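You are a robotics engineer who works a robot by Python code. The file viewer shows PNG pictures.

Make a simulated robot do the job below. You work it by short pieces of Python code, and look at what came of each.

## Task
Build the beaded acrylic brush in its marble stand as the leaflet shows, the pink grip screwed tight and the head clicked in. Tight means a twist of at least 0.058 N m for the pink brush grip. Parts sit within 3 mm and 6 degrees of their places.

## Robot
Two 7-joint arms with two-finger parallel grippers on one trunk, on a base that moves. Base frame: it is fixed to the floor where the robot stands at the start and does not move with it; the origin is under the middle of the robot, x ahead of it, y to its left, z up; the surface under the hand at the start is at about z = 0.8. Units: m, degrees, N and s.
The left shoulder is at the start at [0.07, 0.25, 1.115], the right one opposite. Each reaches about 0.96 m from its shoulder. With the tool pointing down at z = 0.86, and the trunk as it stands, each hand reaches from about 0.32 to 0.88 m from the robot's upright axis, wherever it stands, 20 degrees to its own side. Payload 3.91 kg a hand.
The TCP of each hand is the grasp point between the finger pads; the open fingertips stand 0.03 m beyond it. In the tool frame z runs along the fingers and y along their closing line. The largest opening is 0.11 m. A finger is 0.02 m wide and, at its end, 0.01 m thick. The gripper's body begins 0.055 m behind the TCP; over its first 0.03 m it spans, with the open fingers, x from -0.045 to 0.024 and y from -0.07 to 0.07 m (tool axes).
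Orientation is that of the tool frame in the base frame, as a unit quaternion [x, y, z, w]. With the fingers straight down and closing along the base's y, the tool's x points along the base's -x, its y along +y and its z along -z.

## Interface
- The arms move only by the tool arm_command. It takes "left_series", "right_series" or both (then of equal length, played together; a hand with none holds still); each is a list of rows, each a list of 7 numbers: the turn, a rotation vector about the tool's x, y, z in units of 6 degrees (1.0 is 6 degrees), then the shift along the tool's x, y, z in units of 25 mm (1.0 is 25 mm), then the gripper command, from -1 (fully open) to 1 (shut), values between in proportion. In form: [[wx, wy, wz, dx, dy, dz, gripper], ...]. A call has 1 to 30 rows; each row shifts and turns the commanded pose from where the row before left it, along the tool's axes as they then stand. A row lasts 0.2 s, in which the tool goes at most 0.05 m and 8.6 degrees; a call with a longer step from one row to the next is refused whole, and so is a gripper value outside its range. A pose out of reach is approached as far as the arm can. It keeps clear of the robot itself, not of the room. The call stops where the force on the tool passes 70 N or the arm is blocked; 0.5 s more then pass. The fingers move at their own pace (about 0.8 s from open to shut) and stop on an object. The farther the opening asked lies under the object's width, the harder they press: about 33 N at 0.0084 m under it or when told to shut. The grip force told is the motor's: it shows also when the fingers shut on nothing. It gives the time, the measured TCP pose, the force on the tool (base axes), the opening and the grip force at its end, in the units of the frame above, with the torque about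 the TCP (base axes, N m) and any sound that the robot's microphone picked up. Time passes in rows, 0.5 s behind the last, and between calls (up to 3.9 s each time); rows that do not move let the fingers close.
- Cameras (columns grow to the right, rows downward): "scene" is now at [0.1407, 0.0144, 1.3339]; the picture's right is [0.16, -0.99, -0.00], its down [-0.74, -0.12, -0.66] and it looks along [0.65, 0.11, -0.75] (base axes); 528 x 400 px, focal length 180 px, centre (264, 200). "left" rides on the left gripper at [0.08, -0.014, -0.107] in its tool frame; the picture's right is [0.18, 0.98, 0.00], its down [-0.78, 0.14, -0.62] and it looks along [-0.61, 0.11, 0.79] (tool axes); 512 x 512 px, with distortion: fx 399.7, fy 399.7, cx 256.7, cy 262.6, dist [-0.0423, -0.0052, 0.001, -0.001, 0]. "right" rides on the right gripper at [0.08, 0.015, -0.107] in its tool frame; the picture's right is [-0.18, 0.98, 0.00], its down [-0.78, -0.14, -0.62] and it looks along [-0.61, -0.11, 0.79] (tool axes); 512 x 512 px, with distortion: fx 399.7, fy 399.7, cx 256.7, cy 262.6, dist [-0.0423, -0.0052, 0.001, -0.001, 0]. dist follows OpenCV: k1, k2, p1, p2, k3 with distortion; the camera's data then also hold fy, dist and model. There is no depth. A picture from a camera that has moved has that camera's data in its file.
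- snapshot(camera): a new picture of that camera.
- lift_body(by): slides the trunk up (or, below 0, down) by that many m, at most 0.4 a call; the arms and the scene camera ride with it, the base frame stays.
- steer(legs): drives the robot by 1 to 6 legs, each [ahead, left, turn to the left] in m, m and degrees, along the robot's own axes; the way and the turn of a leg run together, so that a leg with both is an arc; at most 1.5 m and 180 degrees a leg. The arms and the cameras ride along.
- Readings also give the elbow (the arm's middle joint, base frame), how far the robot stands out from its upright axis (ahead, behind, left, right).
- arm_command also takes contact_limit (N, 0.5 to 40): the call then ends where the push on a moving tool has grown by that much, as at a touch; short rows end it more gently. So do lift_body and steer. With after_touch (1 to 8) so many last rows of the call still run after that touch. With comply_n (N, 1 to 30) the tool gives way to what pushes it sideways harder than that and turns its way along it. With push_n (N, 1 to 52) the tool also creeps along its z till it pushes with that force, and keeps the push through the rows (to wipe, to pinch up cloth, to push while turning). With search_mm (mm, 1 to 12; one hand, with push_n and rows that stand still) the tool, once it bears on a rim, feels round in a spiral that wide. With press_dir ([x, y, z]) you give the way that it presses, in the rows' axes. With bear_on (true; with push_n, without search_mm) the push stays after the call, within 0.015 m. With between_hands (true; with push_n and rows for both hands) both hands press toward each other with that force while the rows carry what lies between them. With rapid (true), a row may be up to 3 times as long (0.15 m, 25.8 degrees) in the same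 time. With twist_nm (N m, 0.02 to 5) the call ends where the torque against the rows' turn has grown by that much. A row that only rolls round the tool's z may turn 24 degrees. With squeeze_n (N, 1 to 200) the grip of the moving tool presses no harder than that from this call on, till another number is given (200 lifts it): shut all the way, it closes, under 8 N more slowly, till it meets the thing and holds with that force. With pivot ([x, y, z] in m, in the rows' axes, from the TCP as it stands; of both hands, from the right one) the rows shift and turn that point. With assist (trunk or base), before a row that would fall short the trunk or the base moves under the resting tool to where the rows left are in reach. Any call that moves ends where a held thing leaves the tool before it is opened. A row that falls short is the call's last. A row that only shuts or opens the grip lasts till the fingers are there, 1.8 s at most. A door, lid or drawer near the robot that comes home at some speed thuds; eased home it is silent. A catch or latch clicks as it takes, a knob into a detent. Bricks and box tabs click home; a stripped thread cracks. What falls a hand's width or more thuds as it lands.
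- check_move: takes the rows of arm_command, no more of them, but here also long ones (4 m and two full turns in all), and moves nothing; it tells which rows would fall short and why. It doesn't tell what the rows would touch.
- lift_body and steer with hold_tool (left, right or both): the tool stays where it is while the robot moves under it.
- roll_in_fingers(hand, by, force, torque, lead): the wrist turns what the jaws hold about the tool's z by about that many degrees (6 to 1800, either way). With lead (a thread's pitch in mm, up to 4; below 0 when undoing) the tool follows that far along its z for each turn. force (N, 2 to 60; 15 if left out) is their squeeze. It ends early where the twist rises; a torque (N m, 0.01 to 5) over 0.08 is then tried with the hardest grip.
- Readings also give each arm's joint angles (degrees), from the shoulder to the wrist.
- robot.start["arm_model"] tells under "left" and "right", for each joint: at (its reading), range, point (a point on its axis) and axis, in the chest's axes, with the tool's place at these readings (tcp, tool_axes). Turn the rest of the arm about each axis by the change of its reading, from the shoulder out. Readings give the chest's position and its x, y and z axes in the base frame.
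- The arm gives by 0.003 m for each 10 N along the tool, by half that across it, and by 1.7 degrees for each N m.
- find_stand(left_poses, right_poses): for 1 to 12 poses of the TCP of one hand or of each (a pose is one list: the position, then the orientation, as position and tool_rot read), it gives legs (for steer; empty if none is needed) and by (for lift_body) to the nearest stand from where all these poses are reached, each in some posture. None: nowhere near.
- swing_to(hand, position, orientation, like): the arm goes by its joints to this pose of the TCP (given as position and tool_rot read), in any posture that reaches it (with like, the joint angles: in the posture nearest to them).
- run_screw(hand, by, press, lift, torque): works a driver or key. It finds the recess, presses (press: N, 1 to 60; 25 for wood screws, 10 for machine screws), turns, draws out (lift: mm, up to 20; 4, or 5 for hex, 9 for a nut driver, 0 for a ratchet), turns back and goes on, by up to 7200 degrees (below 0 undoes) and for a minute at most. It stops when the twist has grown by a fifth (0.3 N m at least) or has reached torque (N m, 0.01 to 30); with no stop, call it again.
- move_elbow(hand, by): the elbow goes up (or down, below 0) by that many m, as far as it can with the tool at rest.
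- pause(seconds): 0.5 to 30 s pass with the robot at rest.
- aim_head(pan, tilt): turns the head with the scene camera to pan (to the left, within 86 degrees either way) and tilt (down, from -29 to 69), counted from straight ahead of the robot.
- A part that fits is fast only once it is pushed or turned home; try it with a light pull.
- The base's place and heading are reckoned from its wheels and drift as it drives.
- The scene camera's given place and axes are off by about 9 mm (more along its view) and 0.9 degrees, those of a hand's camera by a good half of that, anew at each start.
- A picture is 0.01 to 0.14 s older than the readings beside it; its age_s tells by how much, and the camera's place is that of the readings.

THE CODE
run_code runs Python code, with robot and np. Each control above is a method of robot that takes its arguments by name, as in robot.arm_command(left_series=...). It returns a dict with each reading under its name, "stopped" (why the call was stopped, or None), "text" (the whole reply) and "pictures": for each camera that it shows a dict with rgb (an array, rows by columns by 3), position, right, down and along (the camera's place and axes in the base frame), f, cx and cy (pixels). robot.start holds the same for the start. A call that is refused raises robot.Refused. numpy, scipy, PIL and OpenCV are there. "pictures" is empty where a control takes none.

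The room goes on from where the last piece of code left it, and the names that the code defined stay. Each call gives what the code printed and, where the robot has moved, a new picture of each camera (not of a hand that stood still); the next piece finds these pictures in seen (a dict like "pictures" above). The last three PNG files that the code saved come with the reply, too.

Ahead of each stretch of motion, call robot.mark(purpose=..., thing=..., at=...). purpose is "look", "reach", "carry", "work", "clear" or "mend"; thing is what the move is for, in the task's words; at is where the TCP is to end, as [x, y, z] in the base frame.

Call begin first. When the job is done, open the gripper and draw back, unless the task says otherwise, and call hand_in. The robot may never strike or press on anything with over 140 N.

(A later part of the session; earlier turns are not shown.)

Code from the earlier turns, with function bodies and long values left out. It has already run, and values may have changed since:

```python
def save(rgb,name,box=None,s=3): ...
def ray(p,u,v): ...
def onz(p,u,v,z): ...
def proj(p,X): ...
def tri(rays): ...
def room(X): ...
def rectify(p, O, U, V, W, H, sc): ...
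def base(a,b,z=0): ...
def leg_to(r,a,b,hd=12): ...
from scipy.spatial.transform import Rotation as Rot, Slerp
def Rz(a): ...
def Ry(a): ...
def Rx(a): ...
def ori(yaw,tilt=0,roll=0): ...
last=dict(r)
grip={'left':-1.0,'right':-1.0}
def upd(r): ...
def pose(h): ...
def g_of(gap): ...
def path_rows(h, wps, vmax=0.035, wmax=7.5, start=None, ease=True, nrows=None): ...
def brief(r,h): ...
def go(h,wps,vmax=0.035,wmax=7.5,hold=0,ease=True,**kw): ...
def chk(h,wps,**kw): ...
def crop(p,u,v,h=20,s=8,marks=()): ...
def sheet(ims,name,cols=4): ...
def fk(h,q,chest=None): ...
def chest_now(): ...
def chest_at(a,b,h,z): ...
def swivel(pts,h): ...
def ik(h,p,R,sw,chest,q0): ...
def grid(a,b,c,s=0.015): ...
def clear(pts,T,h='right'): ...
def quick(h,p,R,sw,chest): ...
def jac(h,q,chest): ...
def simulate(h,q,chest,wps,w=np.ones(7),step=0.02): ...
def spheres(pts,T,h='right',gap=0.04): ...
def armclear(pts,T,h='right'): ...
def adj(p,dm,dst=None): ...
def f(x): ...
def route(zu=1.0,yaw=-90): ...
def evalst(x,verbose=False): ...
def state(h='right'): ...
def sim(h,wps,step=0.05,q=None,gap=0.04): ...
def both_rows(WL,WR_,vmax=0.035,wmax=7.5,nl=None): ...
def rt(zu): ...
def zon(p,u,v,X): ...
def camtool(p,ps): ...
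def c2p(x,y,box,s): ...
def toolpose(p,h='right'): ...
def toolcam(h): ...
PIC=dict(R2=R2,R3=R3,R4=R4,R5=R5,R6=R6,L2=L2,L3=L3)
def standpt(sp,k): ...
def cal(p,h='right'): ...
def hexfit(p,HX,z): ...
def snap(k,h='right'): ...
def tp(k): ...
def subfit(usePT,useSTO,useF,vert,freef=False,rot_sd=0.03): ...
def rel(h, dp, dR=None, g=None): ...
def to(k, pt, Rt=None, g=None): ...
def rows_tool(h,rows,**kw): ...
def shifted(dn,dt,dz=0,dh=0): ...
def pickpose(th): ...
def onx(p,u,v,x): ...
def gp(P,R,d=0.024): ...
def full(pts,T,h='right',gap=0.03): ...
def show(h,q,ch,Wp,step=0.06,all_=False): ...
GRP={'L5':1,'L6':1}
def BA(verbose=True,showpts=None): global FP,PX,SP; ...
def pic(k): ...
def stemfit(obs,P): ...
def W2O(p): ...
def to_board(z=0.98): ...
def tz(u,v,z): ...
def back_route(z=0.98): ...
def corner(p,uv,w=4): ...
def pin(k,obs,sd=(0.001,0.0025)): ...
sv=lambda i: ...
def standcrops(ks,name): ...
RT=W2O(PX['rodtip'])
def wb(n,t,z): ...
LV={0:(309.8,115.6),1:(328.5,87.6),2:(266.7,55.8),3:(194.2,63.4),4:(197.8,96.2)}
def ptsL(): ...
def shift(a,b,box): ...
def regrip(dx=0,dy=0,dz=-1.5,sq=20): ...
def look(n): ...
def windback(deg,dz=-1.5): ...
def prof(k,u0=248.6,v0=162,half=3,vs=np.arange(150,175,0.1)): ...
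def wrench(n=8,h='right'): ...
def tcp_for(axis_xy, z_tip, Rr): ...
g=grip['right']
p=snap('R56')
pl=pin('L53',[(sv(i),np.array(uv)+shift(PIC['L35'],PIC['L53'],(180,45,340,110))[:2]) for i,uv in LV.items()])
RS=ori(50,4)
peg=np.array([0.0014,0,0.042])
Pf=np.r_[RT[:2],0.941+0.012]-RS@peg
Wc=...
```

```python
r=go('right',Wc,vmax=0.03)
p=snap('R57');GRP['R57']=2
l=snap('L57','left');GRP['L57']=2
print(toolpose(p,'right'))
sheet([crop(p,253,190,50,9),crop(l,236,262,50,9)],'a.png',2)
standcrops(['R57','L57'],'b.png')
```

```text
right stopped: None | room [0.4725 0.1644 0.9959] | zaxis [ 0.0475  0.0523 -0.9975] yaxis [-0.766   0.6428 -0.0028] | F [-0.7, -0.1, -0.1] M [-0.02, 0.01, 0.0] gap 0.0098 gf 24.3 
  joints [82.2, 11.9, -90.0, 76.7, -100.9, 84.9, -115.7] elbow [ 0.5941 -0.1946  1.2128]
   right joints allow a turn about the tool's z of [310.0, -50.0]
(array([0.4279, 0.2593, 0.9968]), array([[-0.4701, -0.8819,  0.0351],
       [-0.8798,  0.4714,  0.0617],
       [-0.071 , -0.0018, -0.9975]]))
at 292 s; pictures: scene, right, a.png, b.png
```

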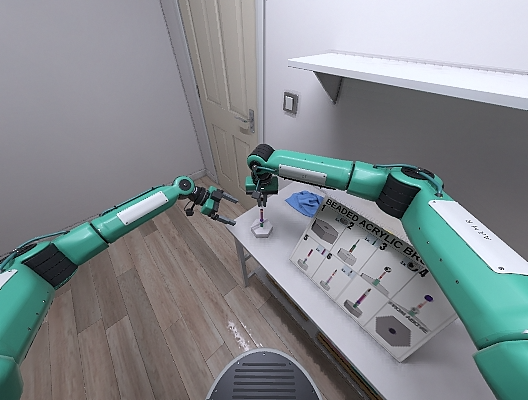

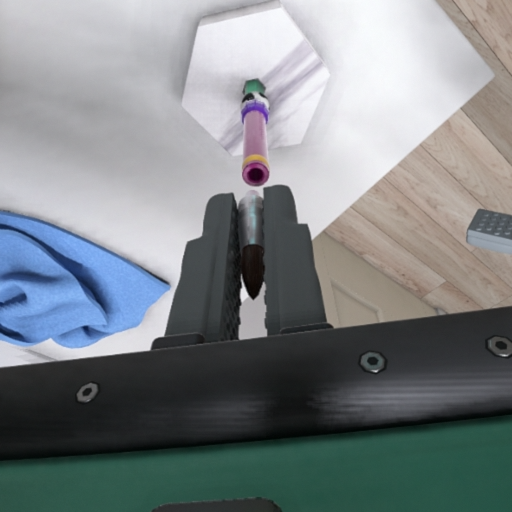

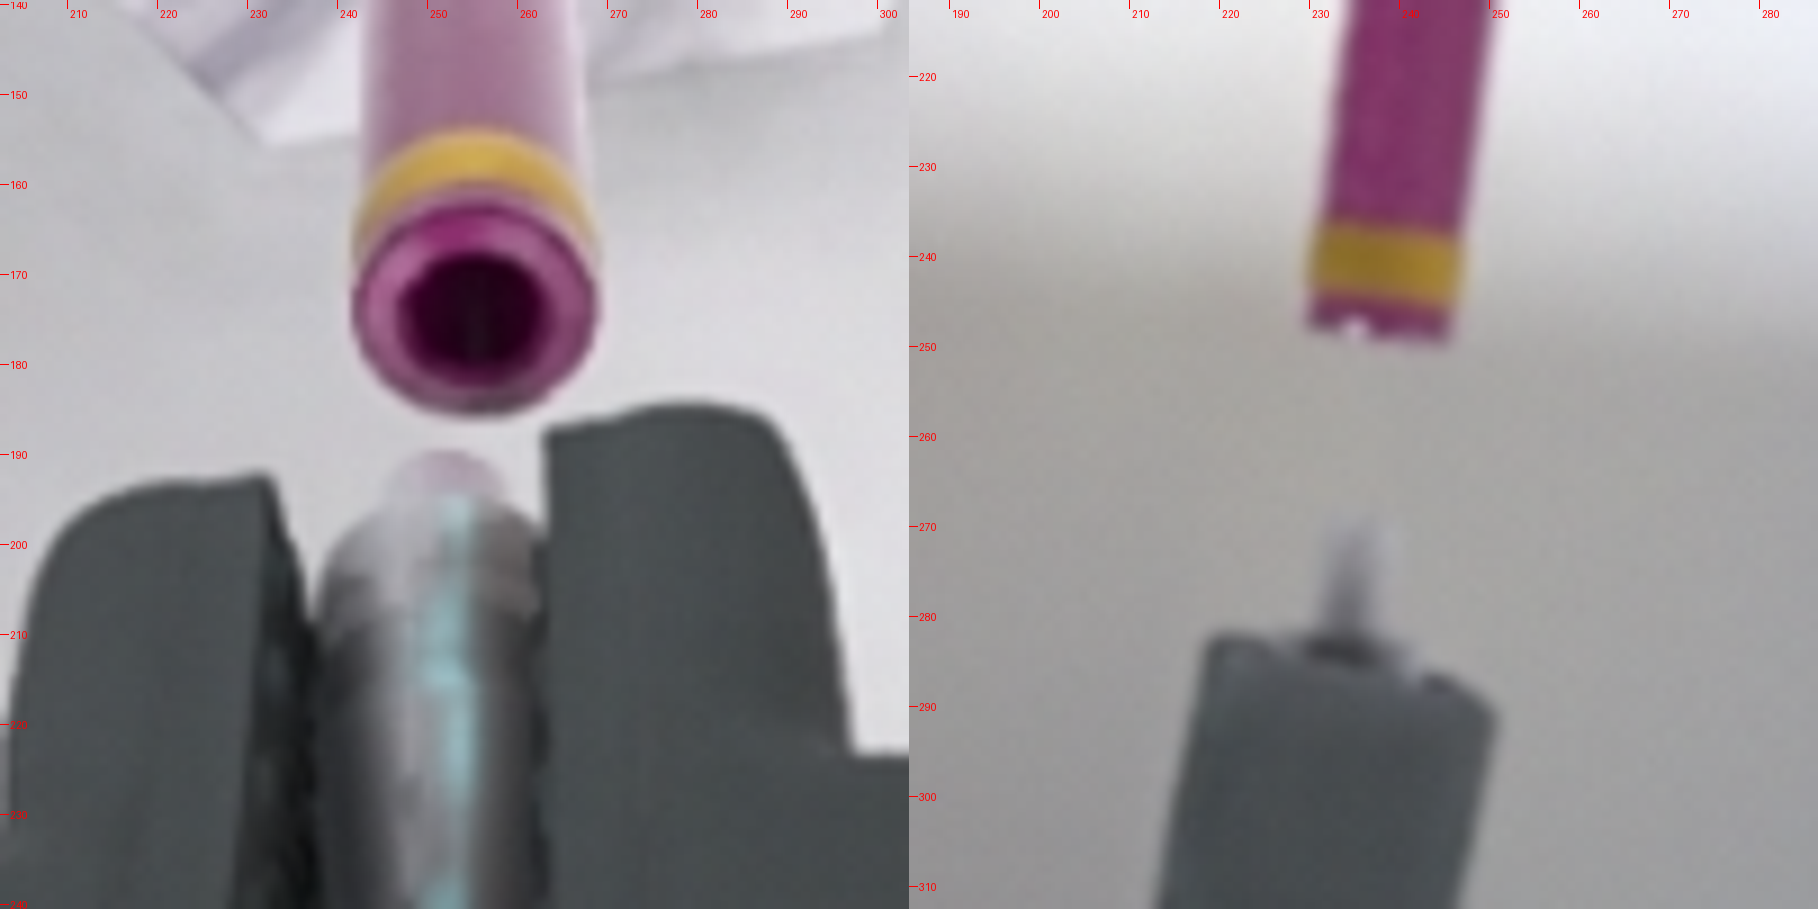

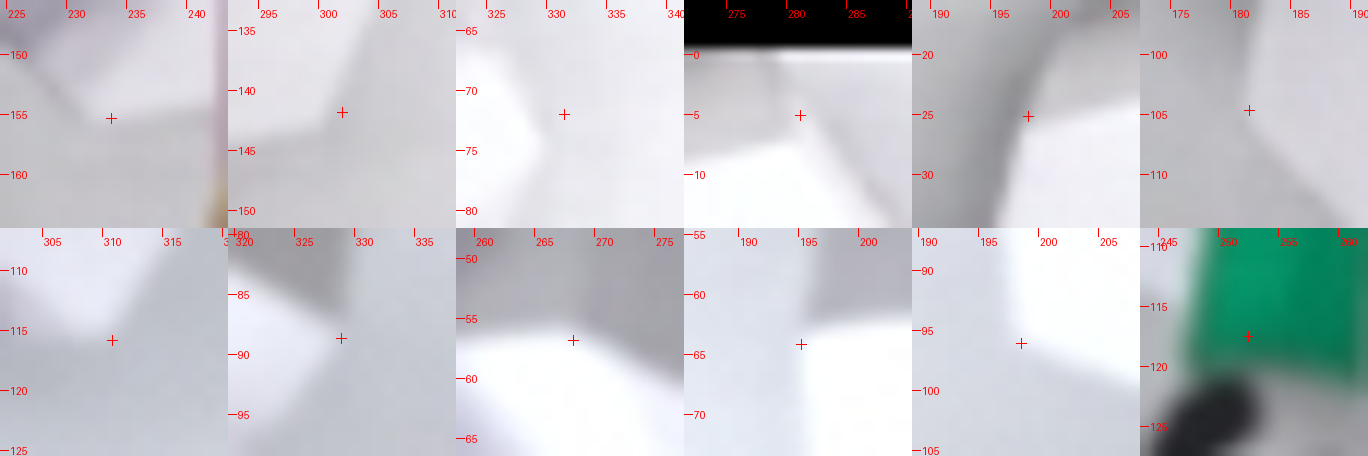

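```python
sh=shift(PIC['L35'],PIC['L57'],(180,45,340,110));print(sh)
pl=pin('L57',[(sv(i),np.array(uv)+sh[:2]) for i,uv in LV.items()])
pr=pin('R57',[(sv(i),np.array(uv)) for i,uv in {0:(232.2,155.9),1:(300.3,143.3),2:(330.0,74.0),3:(280.2,7.2),4:(197.5,26.4),5:(181.2,105.6)}.items()])
P,R=tp('R57');print(room(P),R[:,2])
GT,e=tri([ray(pr,255.3,174.0),ray(pl,237.8,248.6)])[:2];print('grip top',room(GT),e)
PT_,e=tri([ray(pr,252.0,195.2),ray(pl,235.3,269.0)])[:2];print('peg tip',room(PT_),e,R.T@(PT_-P)*1000)
PB_,e=tri([ray(pr,251.5,206.5),ray(pl,233.7,282.7)])[:2];print('peg base',room(PB_),e,R.T@(PB_-P)*1000)
# tuft tip: 50 mm above the shoulder
zs=np.linspace(0.99,1.03,401);c=[onz(pr,253.2,299.0,z) for z in zs];TT=c[int(np.argmin([abs(np.linalg.norm(x-PB_)-0.0498) for x in c]))]
print('tuft',room(TT),R.T@(TT-P)*1000,'lean',np.degrees((room(TT)-room(PB_))[:2]/0.05))
print('offset mm (room)',(room(GT)-room(PT_))*1000,'stand hole',room(SP[:3]))
ml=[tuple(proj(pl,GT+[0,0,z])[0])+((0,255,0),) for z in(-0.02,0,0.007,0.014,0.023)]
mr=[tuple(proj(pr,GT+[0,0,z])[0])+((0,255,0),) for z in(-0.02,0,0.007,0.014,0.023,0.05,0.073)]
sheet([crop(PIC['L57'],236,266,24,18,ml),crop(PIC['R57'],253,190,24,18,mr)],'a.png',2)
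sheet([crop(PIC['R57'],253,260,45,10,mr),crop(PIC['L57'],230,320,60,7)],'b.png',2)
```

```text
[ 0.38 -0.07  0.99]
L57 pin [0.4 0.4 0.5] [ 0.03 -0.02  0.06] res [ 0.3 -0.3 -0.4  0.3  0.5  0.2 -0.1  0.1 -0.2 -0.5]
R57 pin [ 0.4 -0.2 -1. ] [ 0.05  0.13 -0.15] res [ 0.4  0.4  0.3 -0.3  0.1 -0.3 -0.1 -0.2 -0.1  0.3 -0.5  0.1]
[0.4752 0.1579 0.9973] [ 0.0348  0.061  -0.9975]
grip top [0.4749 0.1598 0.9402] [np.float64(6.56388111604569e-05), np.float64(6.563881116043523e-05)]
peg tip [0.4768 0.1593 0.9546] [np.float64(0.0005445474023098992), np.float64(0.0005445474023100729)] [ 0.9829 -0.1951 42.7555]
peg base [0.4767 0.1591 0.9639] [np.float64(0.0001489100827977497), np.float64(0.00014891008279766823)] [ 0.4878 -0.2786 33.4879]
tuft [0.4766 0.1599 1.0137] [ -3.5225   0.2279 -16.1918] lean [-0.1345  0.8843]
offset mm (room) [ -1.892    0.4918 -14.3838] stand hole [0.4749 0.1592 0.8307]
at 292 s; pictures: a.png, b.png
```

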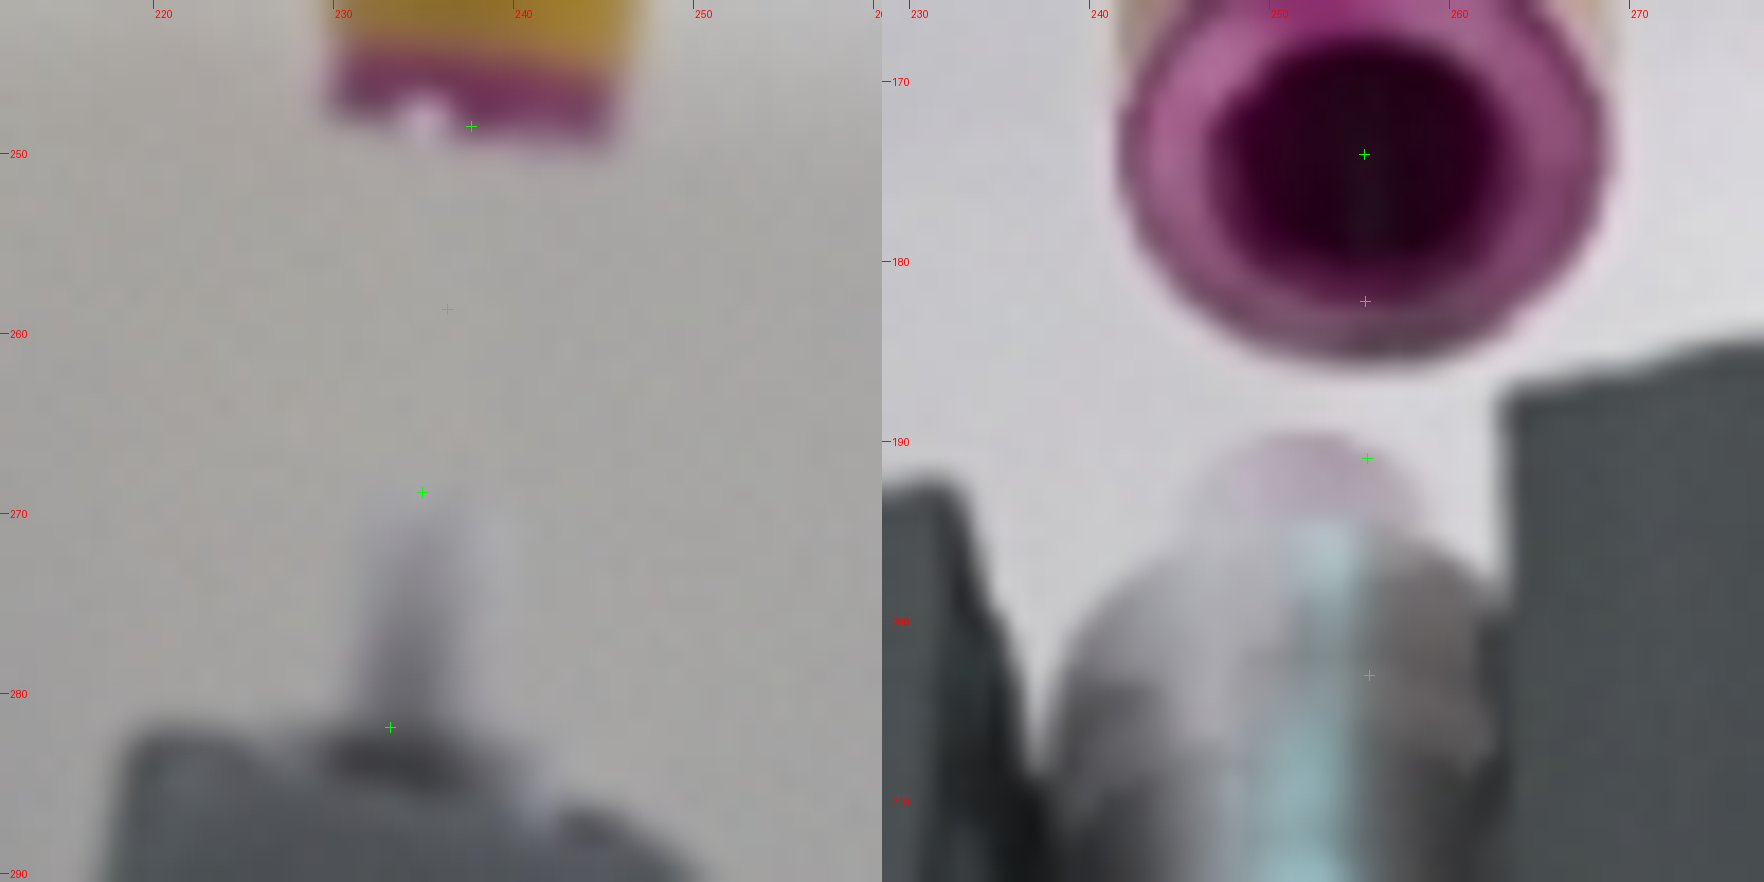

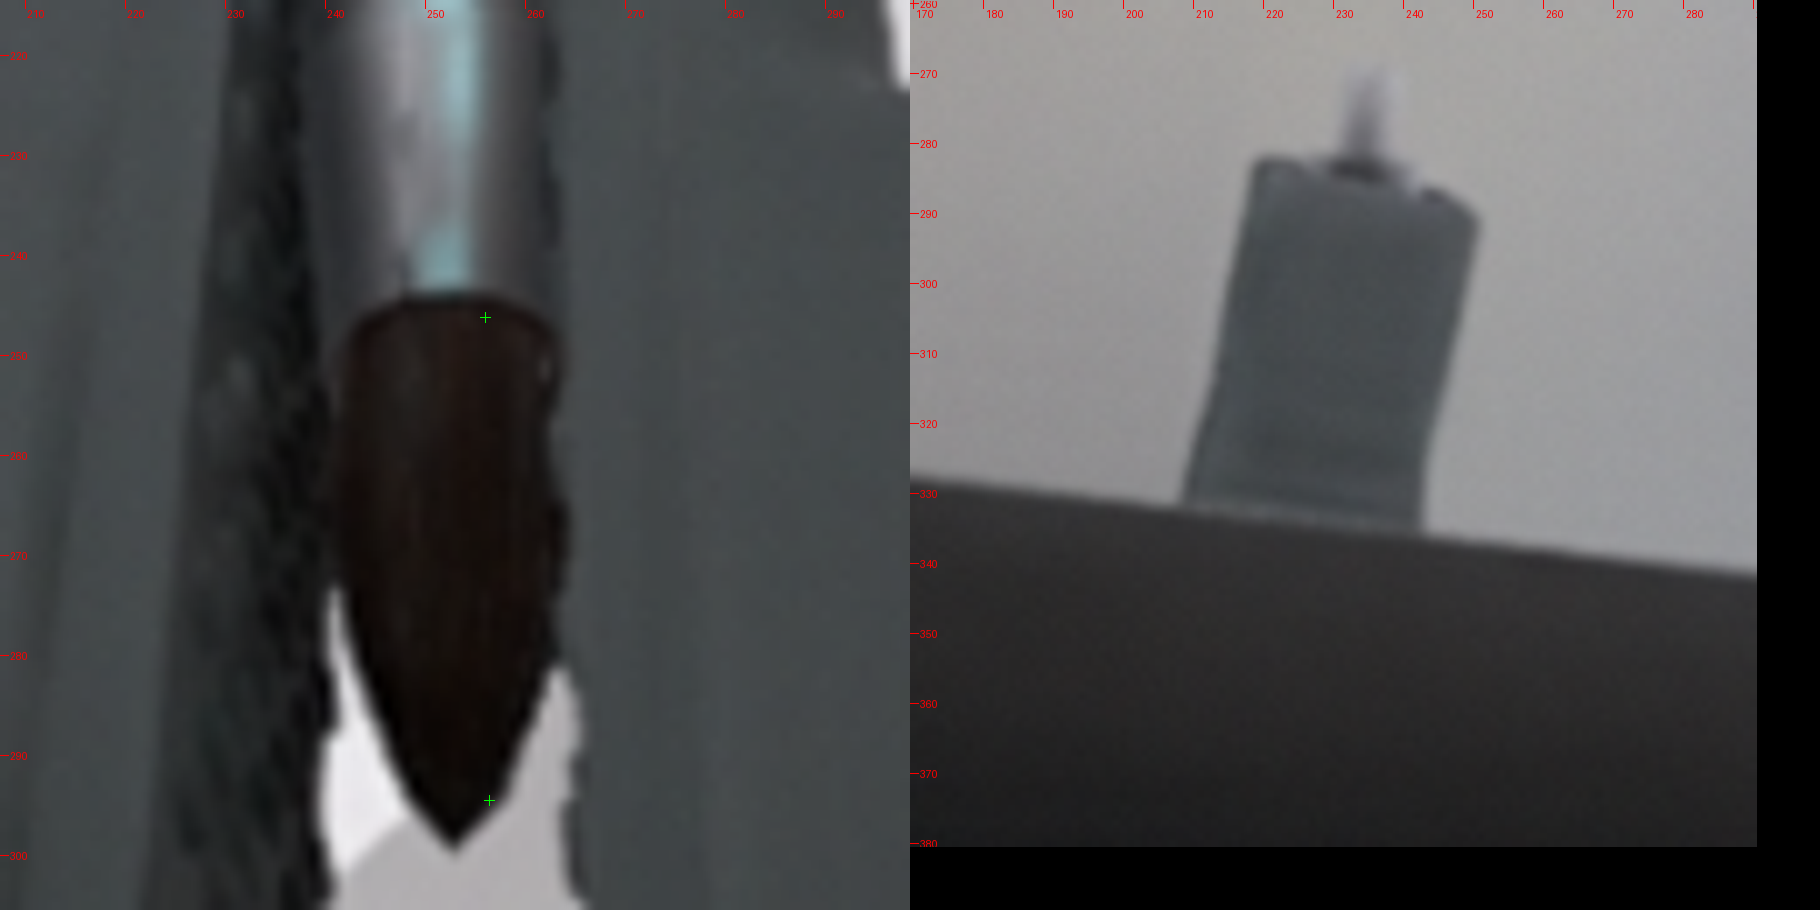

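```python
dRw=Rot.from_rotvec(np.radians(0.5)*base(1,0,0)).as_matrix()
pegT=R.T@(PT_-P)
tip2=GT+[0,0,0.003]+base(0.0001,0,0)
R2=dRw@R;P2=tip2-R2@pegT
w=to('R57',P2,R2,1)
p0,_=pose('right')
r=go('right',[(np.r_[w[0][:2],p0[2]-0.004],w[1],1),w],vmax=0.004)
p=snap('R58');GRP['R58']=2
l=snap('L58','left');GRP['L58']=2
print(toolpose(p,'right'))
sheet([crop(l,237,258,24,18),crop(p,253,192,24,18)],'a.png',2)
```

```text
right stopped: None | room [0.4679 0.1656 0.9838] | zaxis [ 0.0463  0.0623 -0.997 ] yaxis [-0.7634  0.646   0.0049] | F [0.1, 0.2, -0.3] M [0.01, -0.01, 0.02] gap 0.0098 gf 23.9 
  joints [81.2, 11.8, -90.5, 76.8, -101.9, 83.5, -115.2] elbow [ 0.5922 -0.1932  1.209 ]
   right joints allow a turn about the tool's z of [310.0, -50.0]
(array([0.4244, 0.2587, 0.9851]), array([[-0.4702, -0.8819,  0.0338],
       [-0.879 ,  0.4714,  0.0713],
       [-0.0789,  0.0038, -0.9969]]))
at 293 s; pictures: scene, right, a.png
```

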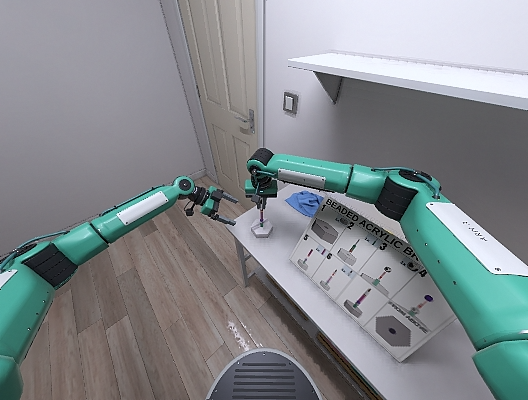

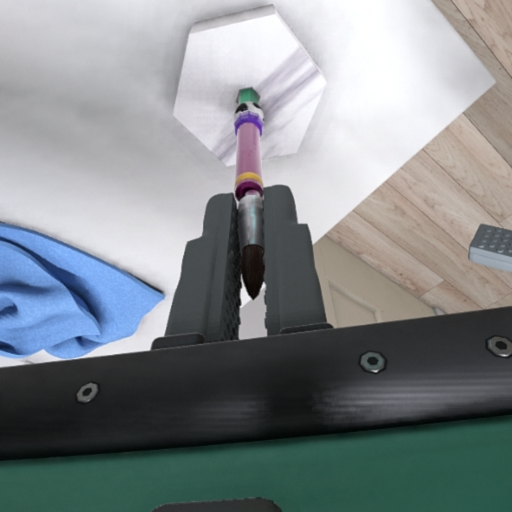

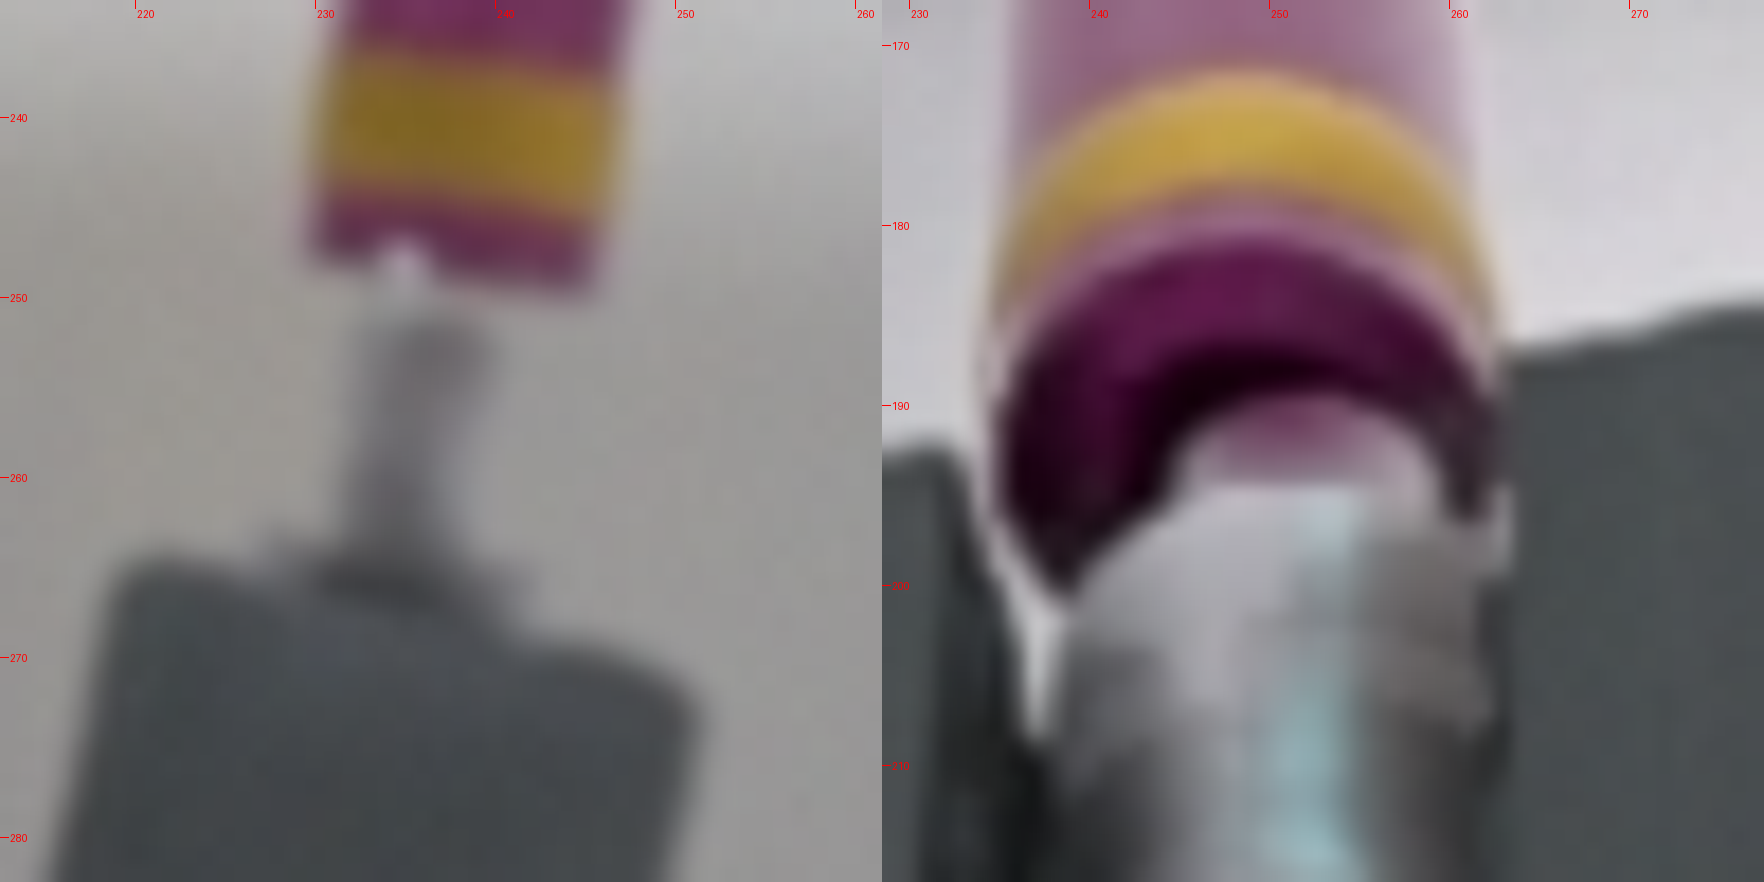

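```python
p=snap('R59');GRP['R59']=2
l=snap('L59','left');GRP['L59']=2
print(shift(PIC['R58'],p,(200,60,320,160)),shift(PIC['L58'],l,(210,255,260,300)))
sh=shift(PIC['L35'],l,(180,45,340,110))
pl=pin('L59',[(sv(i),np.array(uv)+sh[:2]) for i,uv in LV.items()])
standcrops(['R59'],'b.png')
def enh(p,u,v,h,s):
    im=crop(p,u,v,h,s);return im
a=l['rgb'].astype(float);b=np.clip((a-100)*3.2,0,255)
sheet([crop(b,237,258,20,21),crop(p,251,190,20,21)],'a.png',2)
```

```text
[-0.02  0.01  0.99] [ 0.01 -0.01  1.  ]
L59 pin [0.4 0.5 0.5] [ 0.02 -0.02  0.06] res [ 0.3 -0.3 -0.5  0.3  0.5  0.2 -0.1  0.1 -0.2 -0.5]
at 293 s; pictures: b.png, a.png
```

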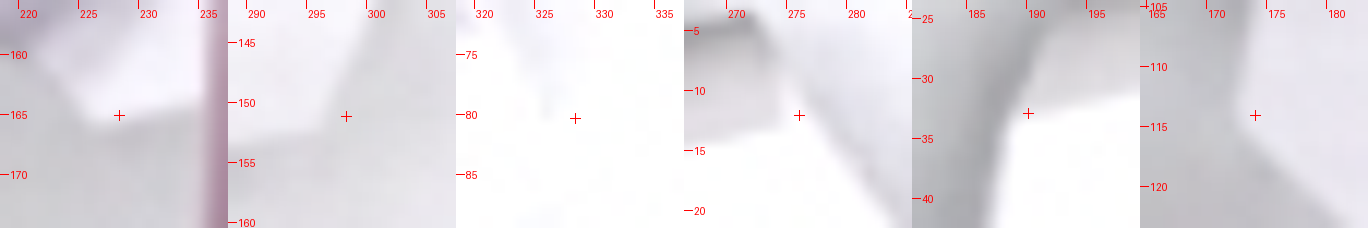

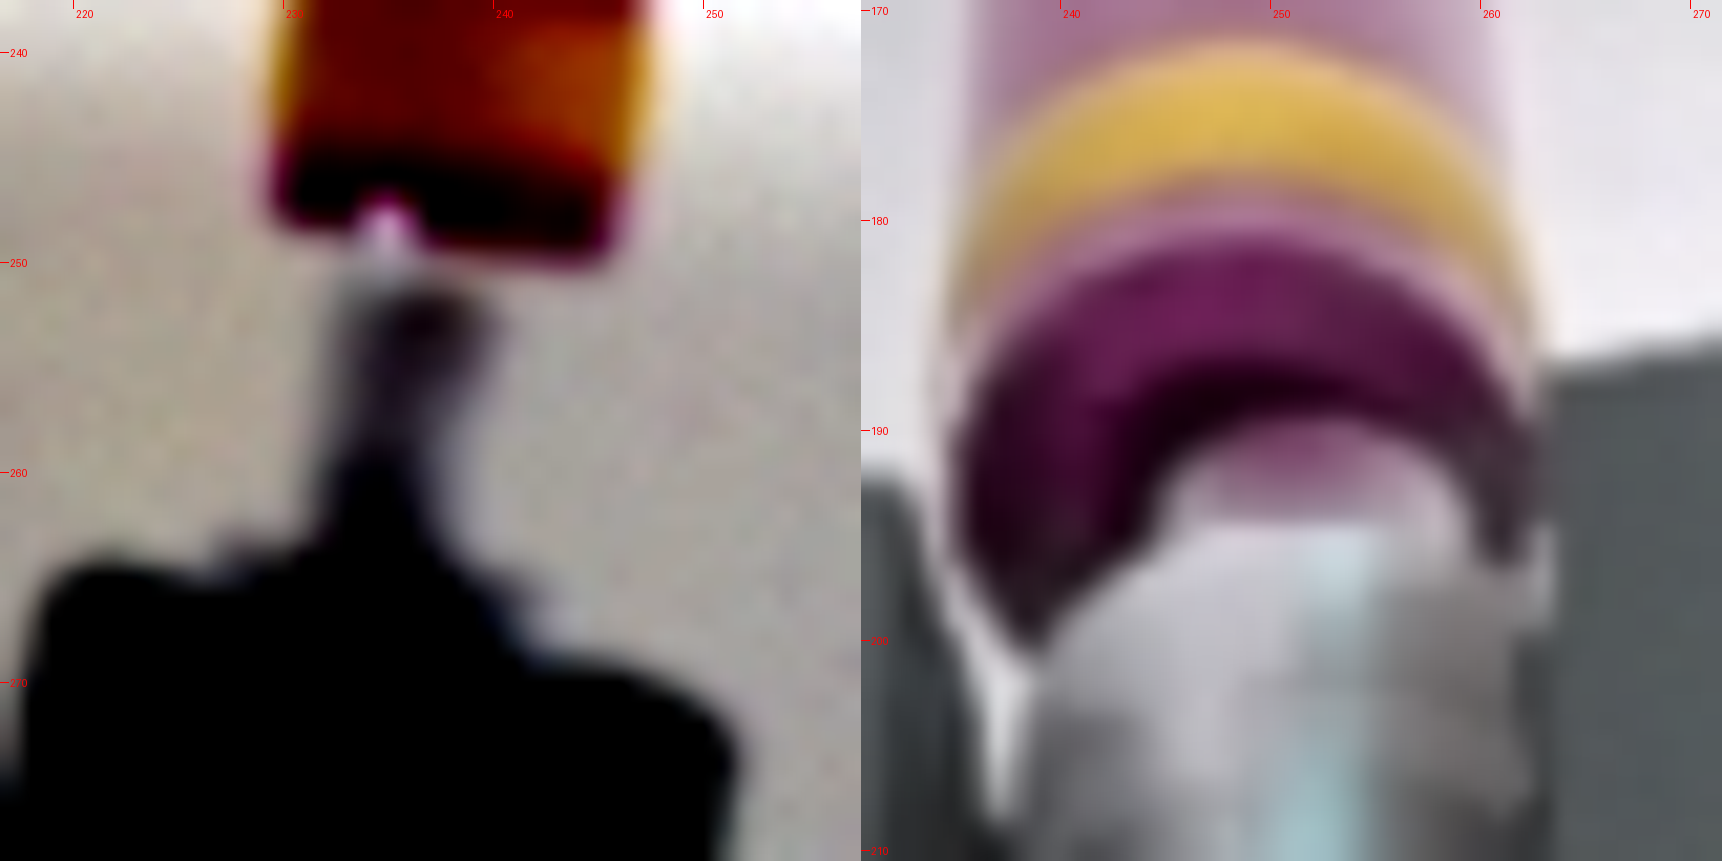

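```python
pr=pin('R59',[(sv(i),np.array(uv)) for i,uv in {0:(226.6,166.0),1:(296.3,152.3),3:(274.5,13.2),4:(188.8,33.6),5:(172.4,114.8)}.items()])
P,R=tp('R59')
GT,e=tri([ray(pr,248.7,193.0),ray(pl,237.7,248.8)])[:2];print('grip top',room(GT),e)
PT_,e=tri([ray(pr,252.1,195.0),ray(pl,236.1,251.0)])[:2];print('peg tip',room(PT_),e,R.T@(PT_-P)*1000)
d=GT-PT_;print(room(d)*1000)
dd=np.r_[d[:2]*0.8,0]
r=go('right',[rel('right',dd,None,1)],vmax=0.0007)
p=snap('R60');GRP['R60']=2
l=snap('L60','left');GRP['L60']=2
a=l['rgb'].astype(float);b=np.clip((a-100)*3.2,0,255)
sheet([crop(b,237,258,20,21),crop(p,251,190,20,21)],'a.png',2)
```

```text
R59 pin [ 0.6 -0.3 -0.1] [ 0.05  0.13 -0.07] res [ 0.2 -0.1  0.4 -0.2 -0.1 -0.  -0.3  0.2  0.   0. ]
grip top [0.4748 0.1599 0.9404] [np.float64(3.162562699944832e-05), np.float64(3.16256269994662e-05)]
peg tip [0.4734 0.1604 0.9423] [np.float64(0.0004629762161757679), np.float64(0.00046297621617577095)] [ 1.0304 -0.1058 42.6188]
[ 1.4642 -0.5002 -1.9383]
right stopped: None | room [0.4705 0.1647 0.9843] | zaxis [ 0.0463  0.0623 -0.997 ] yaxis [-0.764   0.6452  0.0049] | F [0.0, 0.7, 0.3] M [0.02, 0.0, -0.03] gap 0.0098 gf 24.5 
  joints [81.2, 11.9, -90.5, 76.7, -101.9, 83.4, -115.4] elbow [ 0.5916 -0.1966  1.2064]
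   right joints allow a turn about the tool's z of [310.0, -50.0]
at 294 s; pictures: scene, a.png
```

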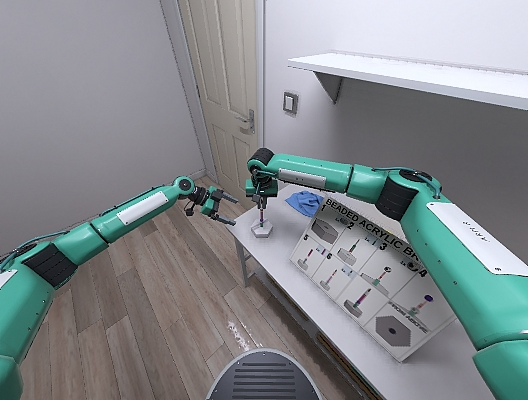

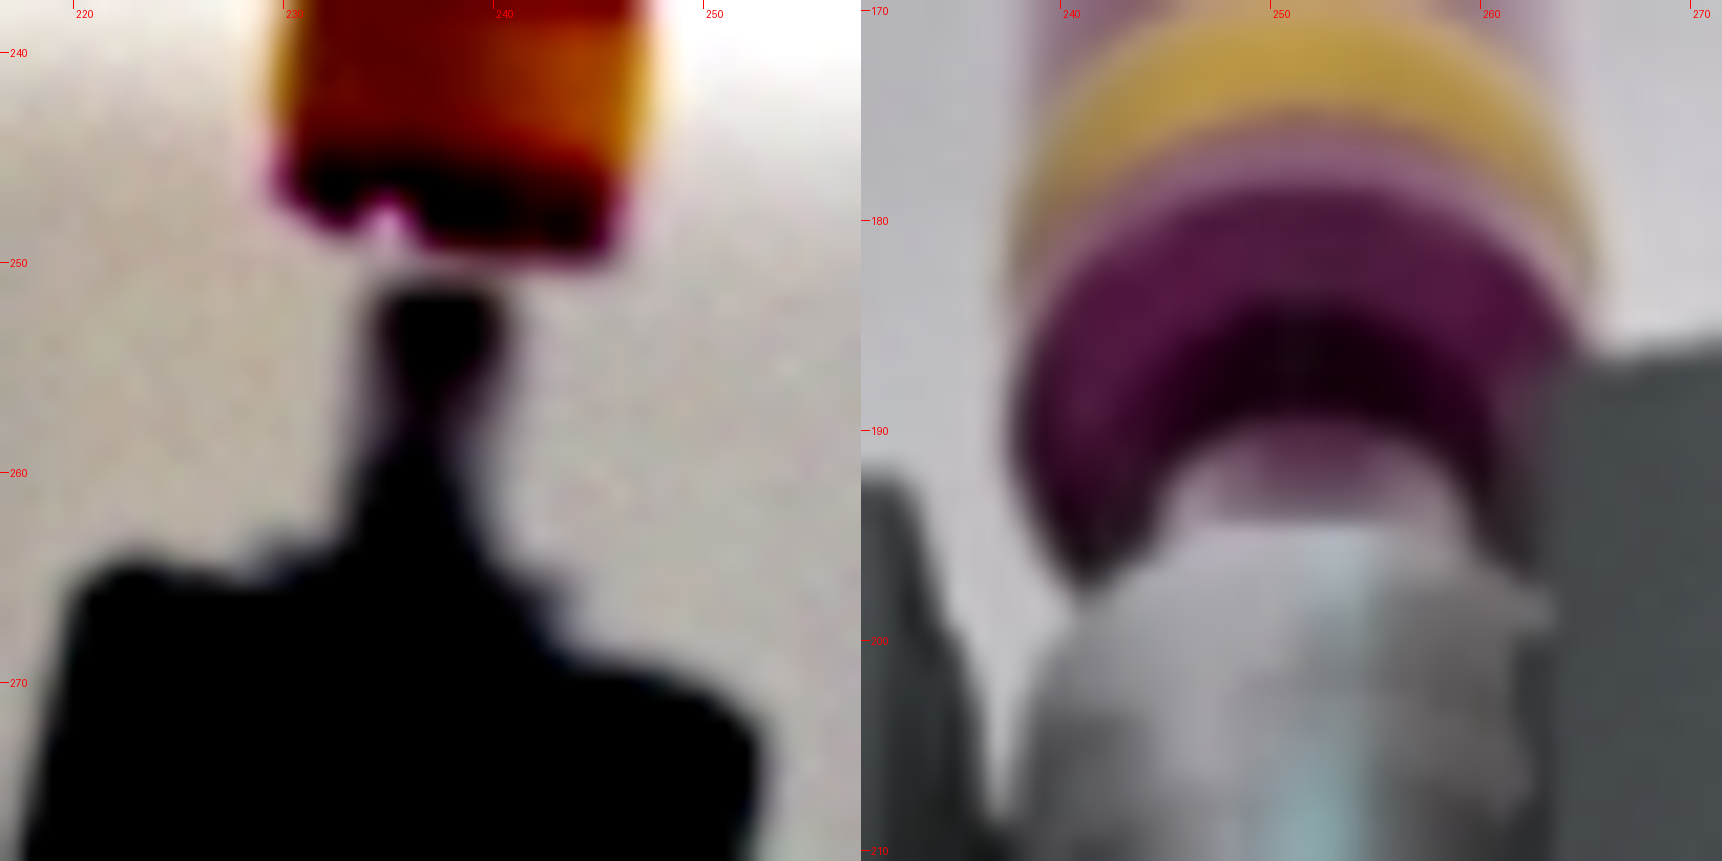

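```python
robot.mark(purpose='work',thing='brush head',at=[float(v) for v in pose('right')[0]+[0,0,-0.011]])
def down_rows(steps,g=1):
    Rr=toolpose(PIC['R60'],'right')[1];dv=Rr.T@np.array([0,0,-1.0])
    return [[0,0,0]+list(dv*s/25)+[g] for s in steps]
def extra(r): print([x for x in r['text'].split('\n') if not x.startswith(('left','right_','right j','robot','chest','head','trunk','stands'))])
r=rows_tool('right',down_rows([1]*13),contact_limit=5);extra(r)
p=snap('R61');GRP['R61']=2
l=snap('L61','left');GRP['L61']=2
print(toolpose(p,'right')[0])
sheet([crop(l,237,252,24,18),crop(p,253,200,30,14)],'a.png',2)
```

```text
right stopped: stopped in row 9 (right hand): the force on the tool changed by as much as was asked; the commanded pose now lies on the row's line, as far along as the tool got | room [0.4696 0.1653 0.9793] | zaxis [ 0.0443  0.0617 -0.9971] yaxis [-0.7651  0.6438  0.0058] | F [-0.7, 0.1, -0.5] M [-0.01, 0.01, -0.03] gap 0.0098 gf 23.5 
  joints [80.9, 11.8, -90.7, 76.7, -102.1, 83.1, -115.3] elbow [ 0.5903 -0.1963  1.2032]
   right joints allow a turn about the tool's z of [310.0, -50.0]
   stopped in row 9 (right hand) the force on the tool changed by as much as was asked; the commanded pose now lies on the row's line, as far along as the tool got
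['clock: 296.2', "stopped in row 9 (right hand): the force on the tool changed by as much as was asked; the commanded pose now lies on the row's line, as far along as the tool got"]
[0.4252 0.2586 0.9794]
at 296 s; pictures: scene, right, a.png
```

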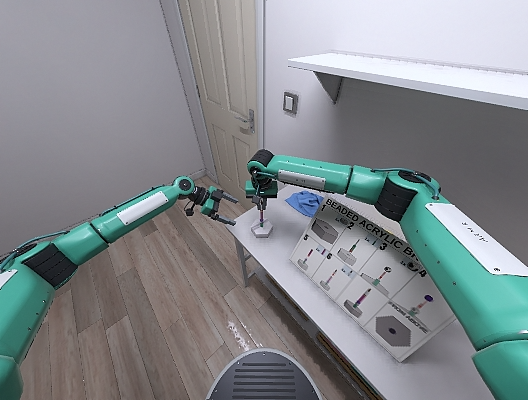

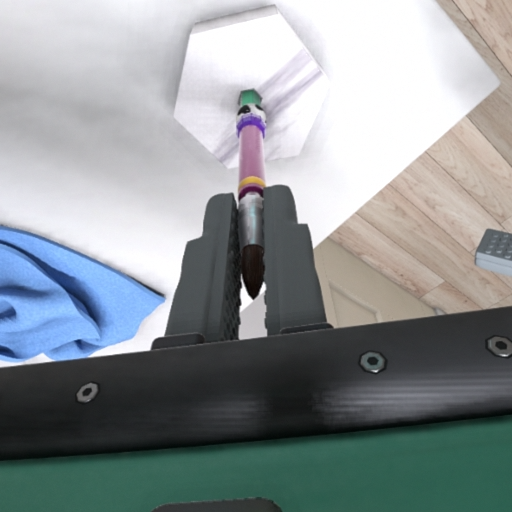

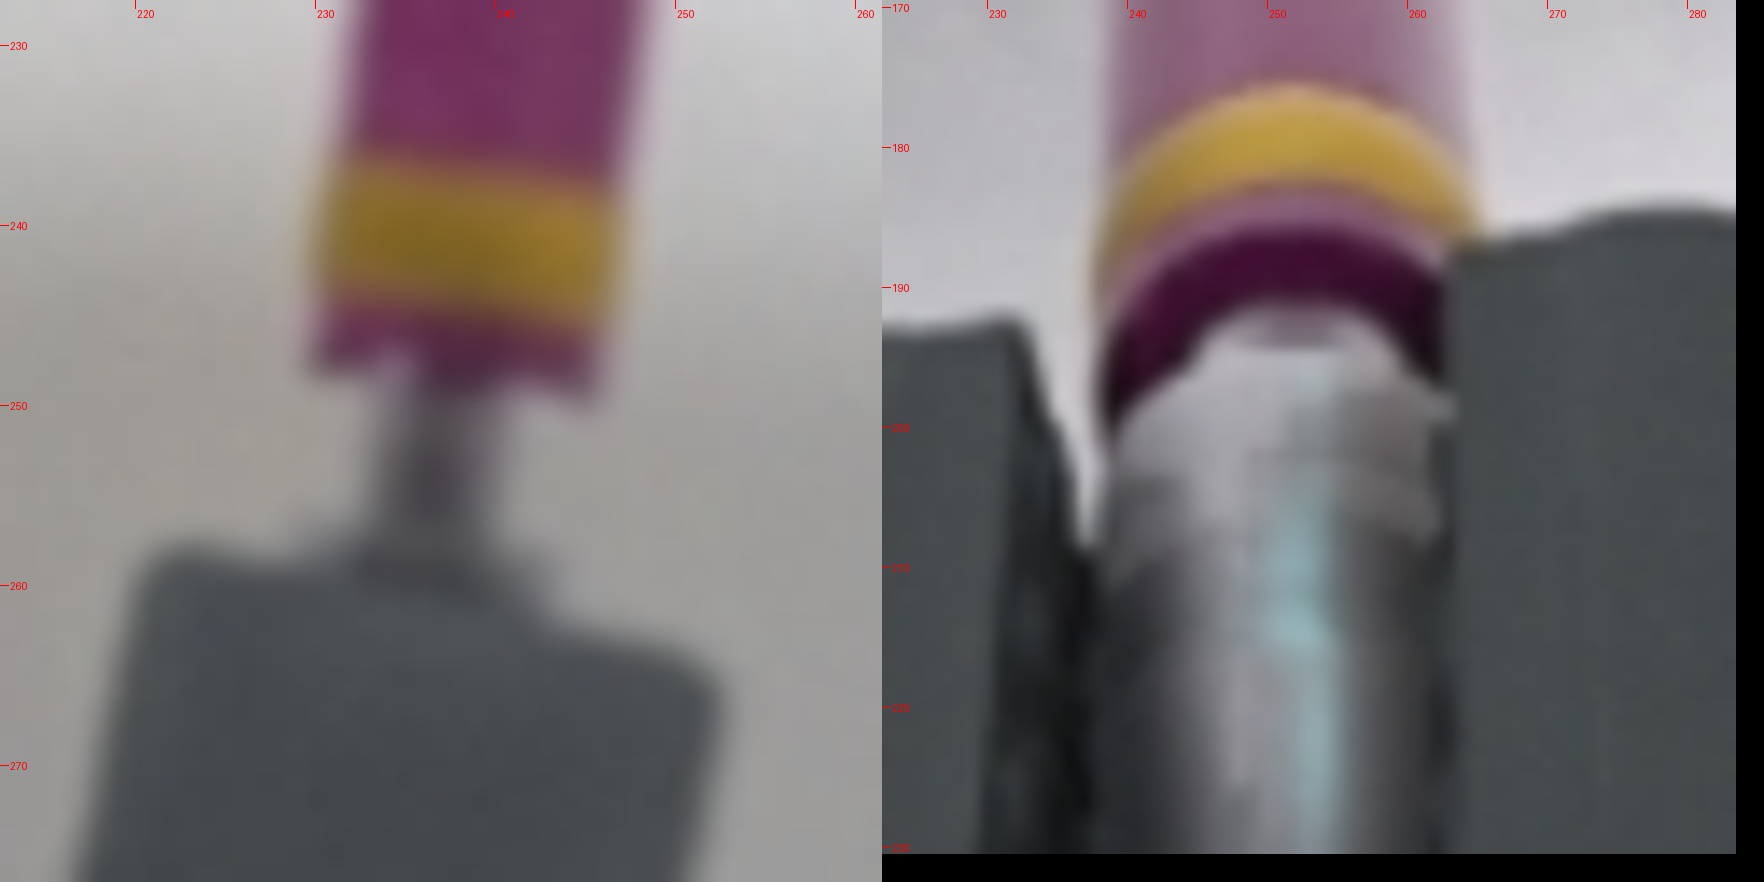

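```python
r=rows_tool('right',[[0,0,0,0,0,0,1]]+down_rows([1]*15),contact_limit=22,squeeze_n=200);extra(r)
p=snap('R62');GRP['R62']=2
l=snap('L62','left');GRP['L62']=2
print(toolpose(p,'right')[0])
sheet([crop(l,237,252,24,18),crop(p,253,240,65,6)],'a.png',2)
```

```text
right stopped: None | room [0.4698 0.1643 0.9741] | zaxis [ 0.0462  0.0687 -0.9966] yaxis [-0.7641  0.645   0.009 ] | F [-0.4, -1.4, 18.2] M [0.01, -0.04, -0.03] gap 0.0099 gf 24.3 
  joints [80.4, 11.6, -91.0, 76.1, -102.7, 82.3, -115.5] elbow [ 0.5901 -0.1961  1.1992]
   right joints allow a turn about the tool's z of [310.0, -50.0]
   heard snap
['clock: 299.7', 'heard: snap']
[0.4249 0.2596 0.9731]
at 300 s; pictures: scene, right, a.png
```

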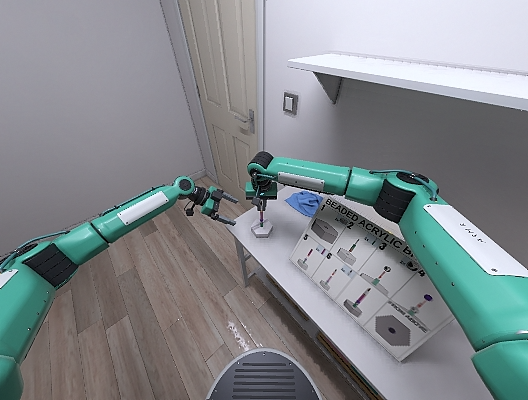

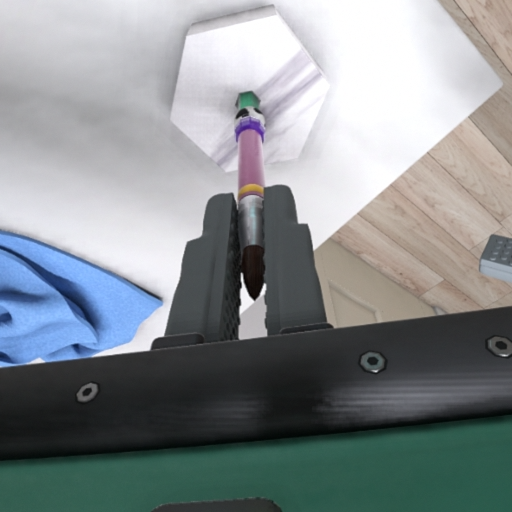

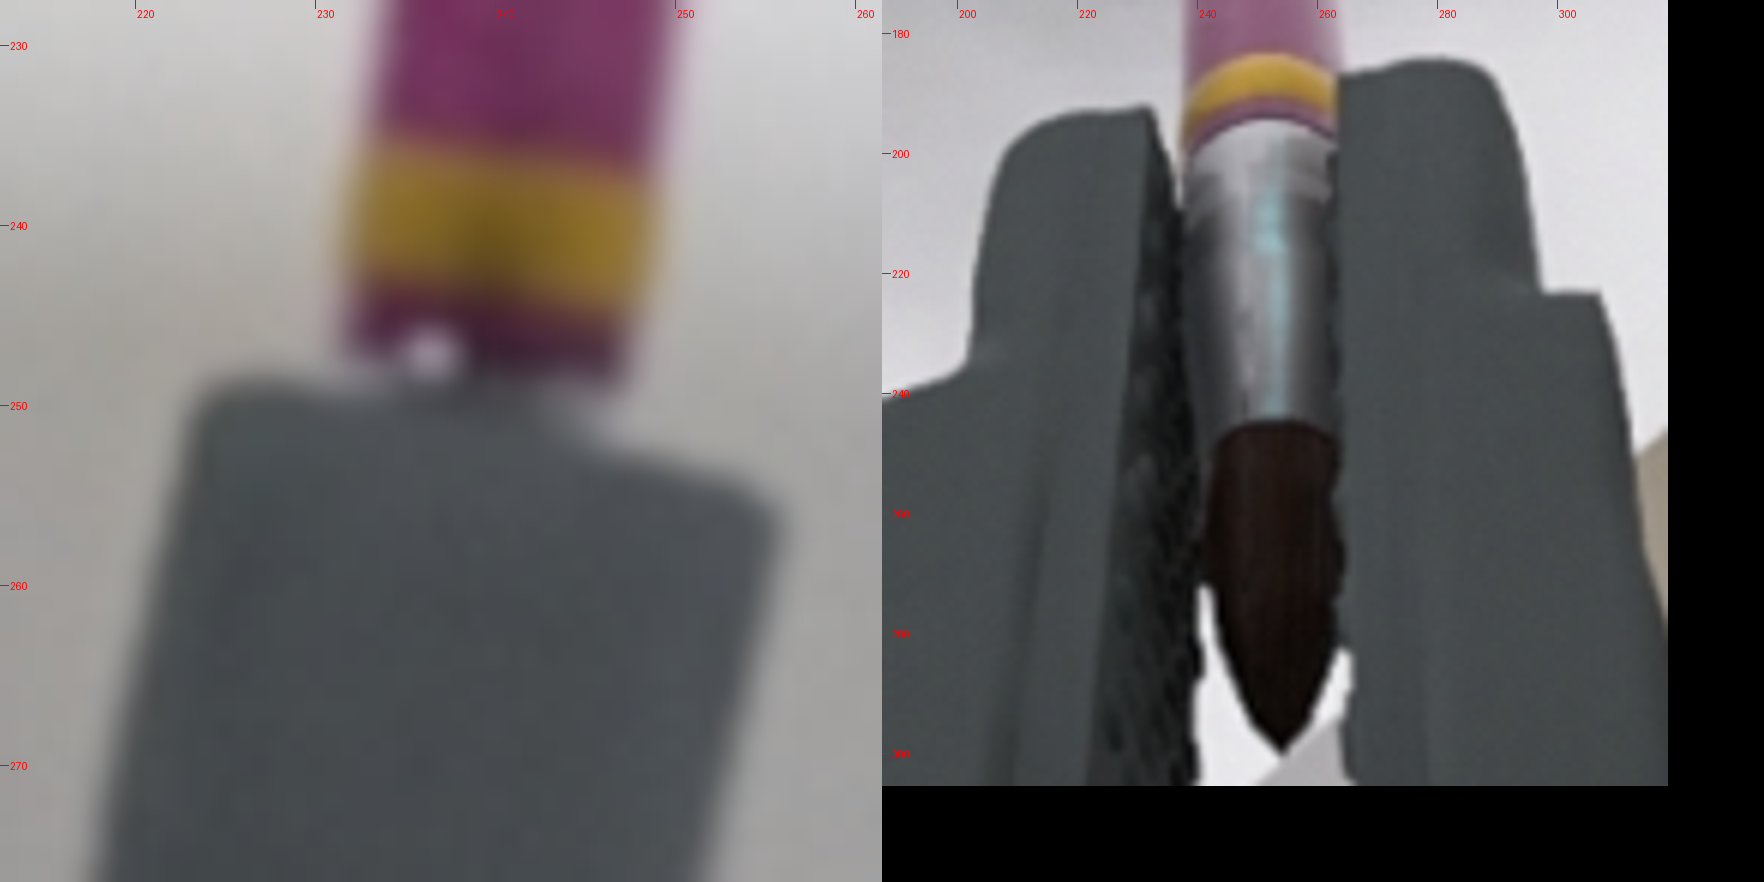

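```python
r=rows_tool('right',down_rows([-3,-3,-2,-1.5,-1,-0.7]));extra(r)
p=snap('R63');GRP['R63']=2
l=snap('L63','left');GRP['L63']=2
print(toolpose(p,'right')[0])
print('beads',shift(PIC['L61'],l,(238,118,268,166)),'stand',shift(PIC['L61'],l,(180,45,340,85)))
sheet([crop(PIC['L61'],246,170,95,4),crop(l,246,170,95,4),crop(p,253,200,38,6)],'a.png',3)
```

```text
right stopped: None | room [0.4702 0.1646 0.9765] | zaxis [ 0.0443  0.0617 -0.9971] yaxis [-0.7651  0.6438  0.0058] | F [-0.5, -0.6, -0.3] M [-0.01, 0.02, 0.0] gap 0.0098 gf 23.9 
  joints [80.7, 11.8, -90.9, 76.6, -102.3, 82.8, -115.3] elbow [ 0.5905 -0.1968  1.2029]
   right joints allow a turn about the tool's z of [310.0, -50.0]
['clock: 301.2']
[0.4258 0.2589 0.9771]
beads [-0.86  4.18  0.99] stand [ 0.02 -0.32  1.  ]
at 301 s; pictures: scene, right
```

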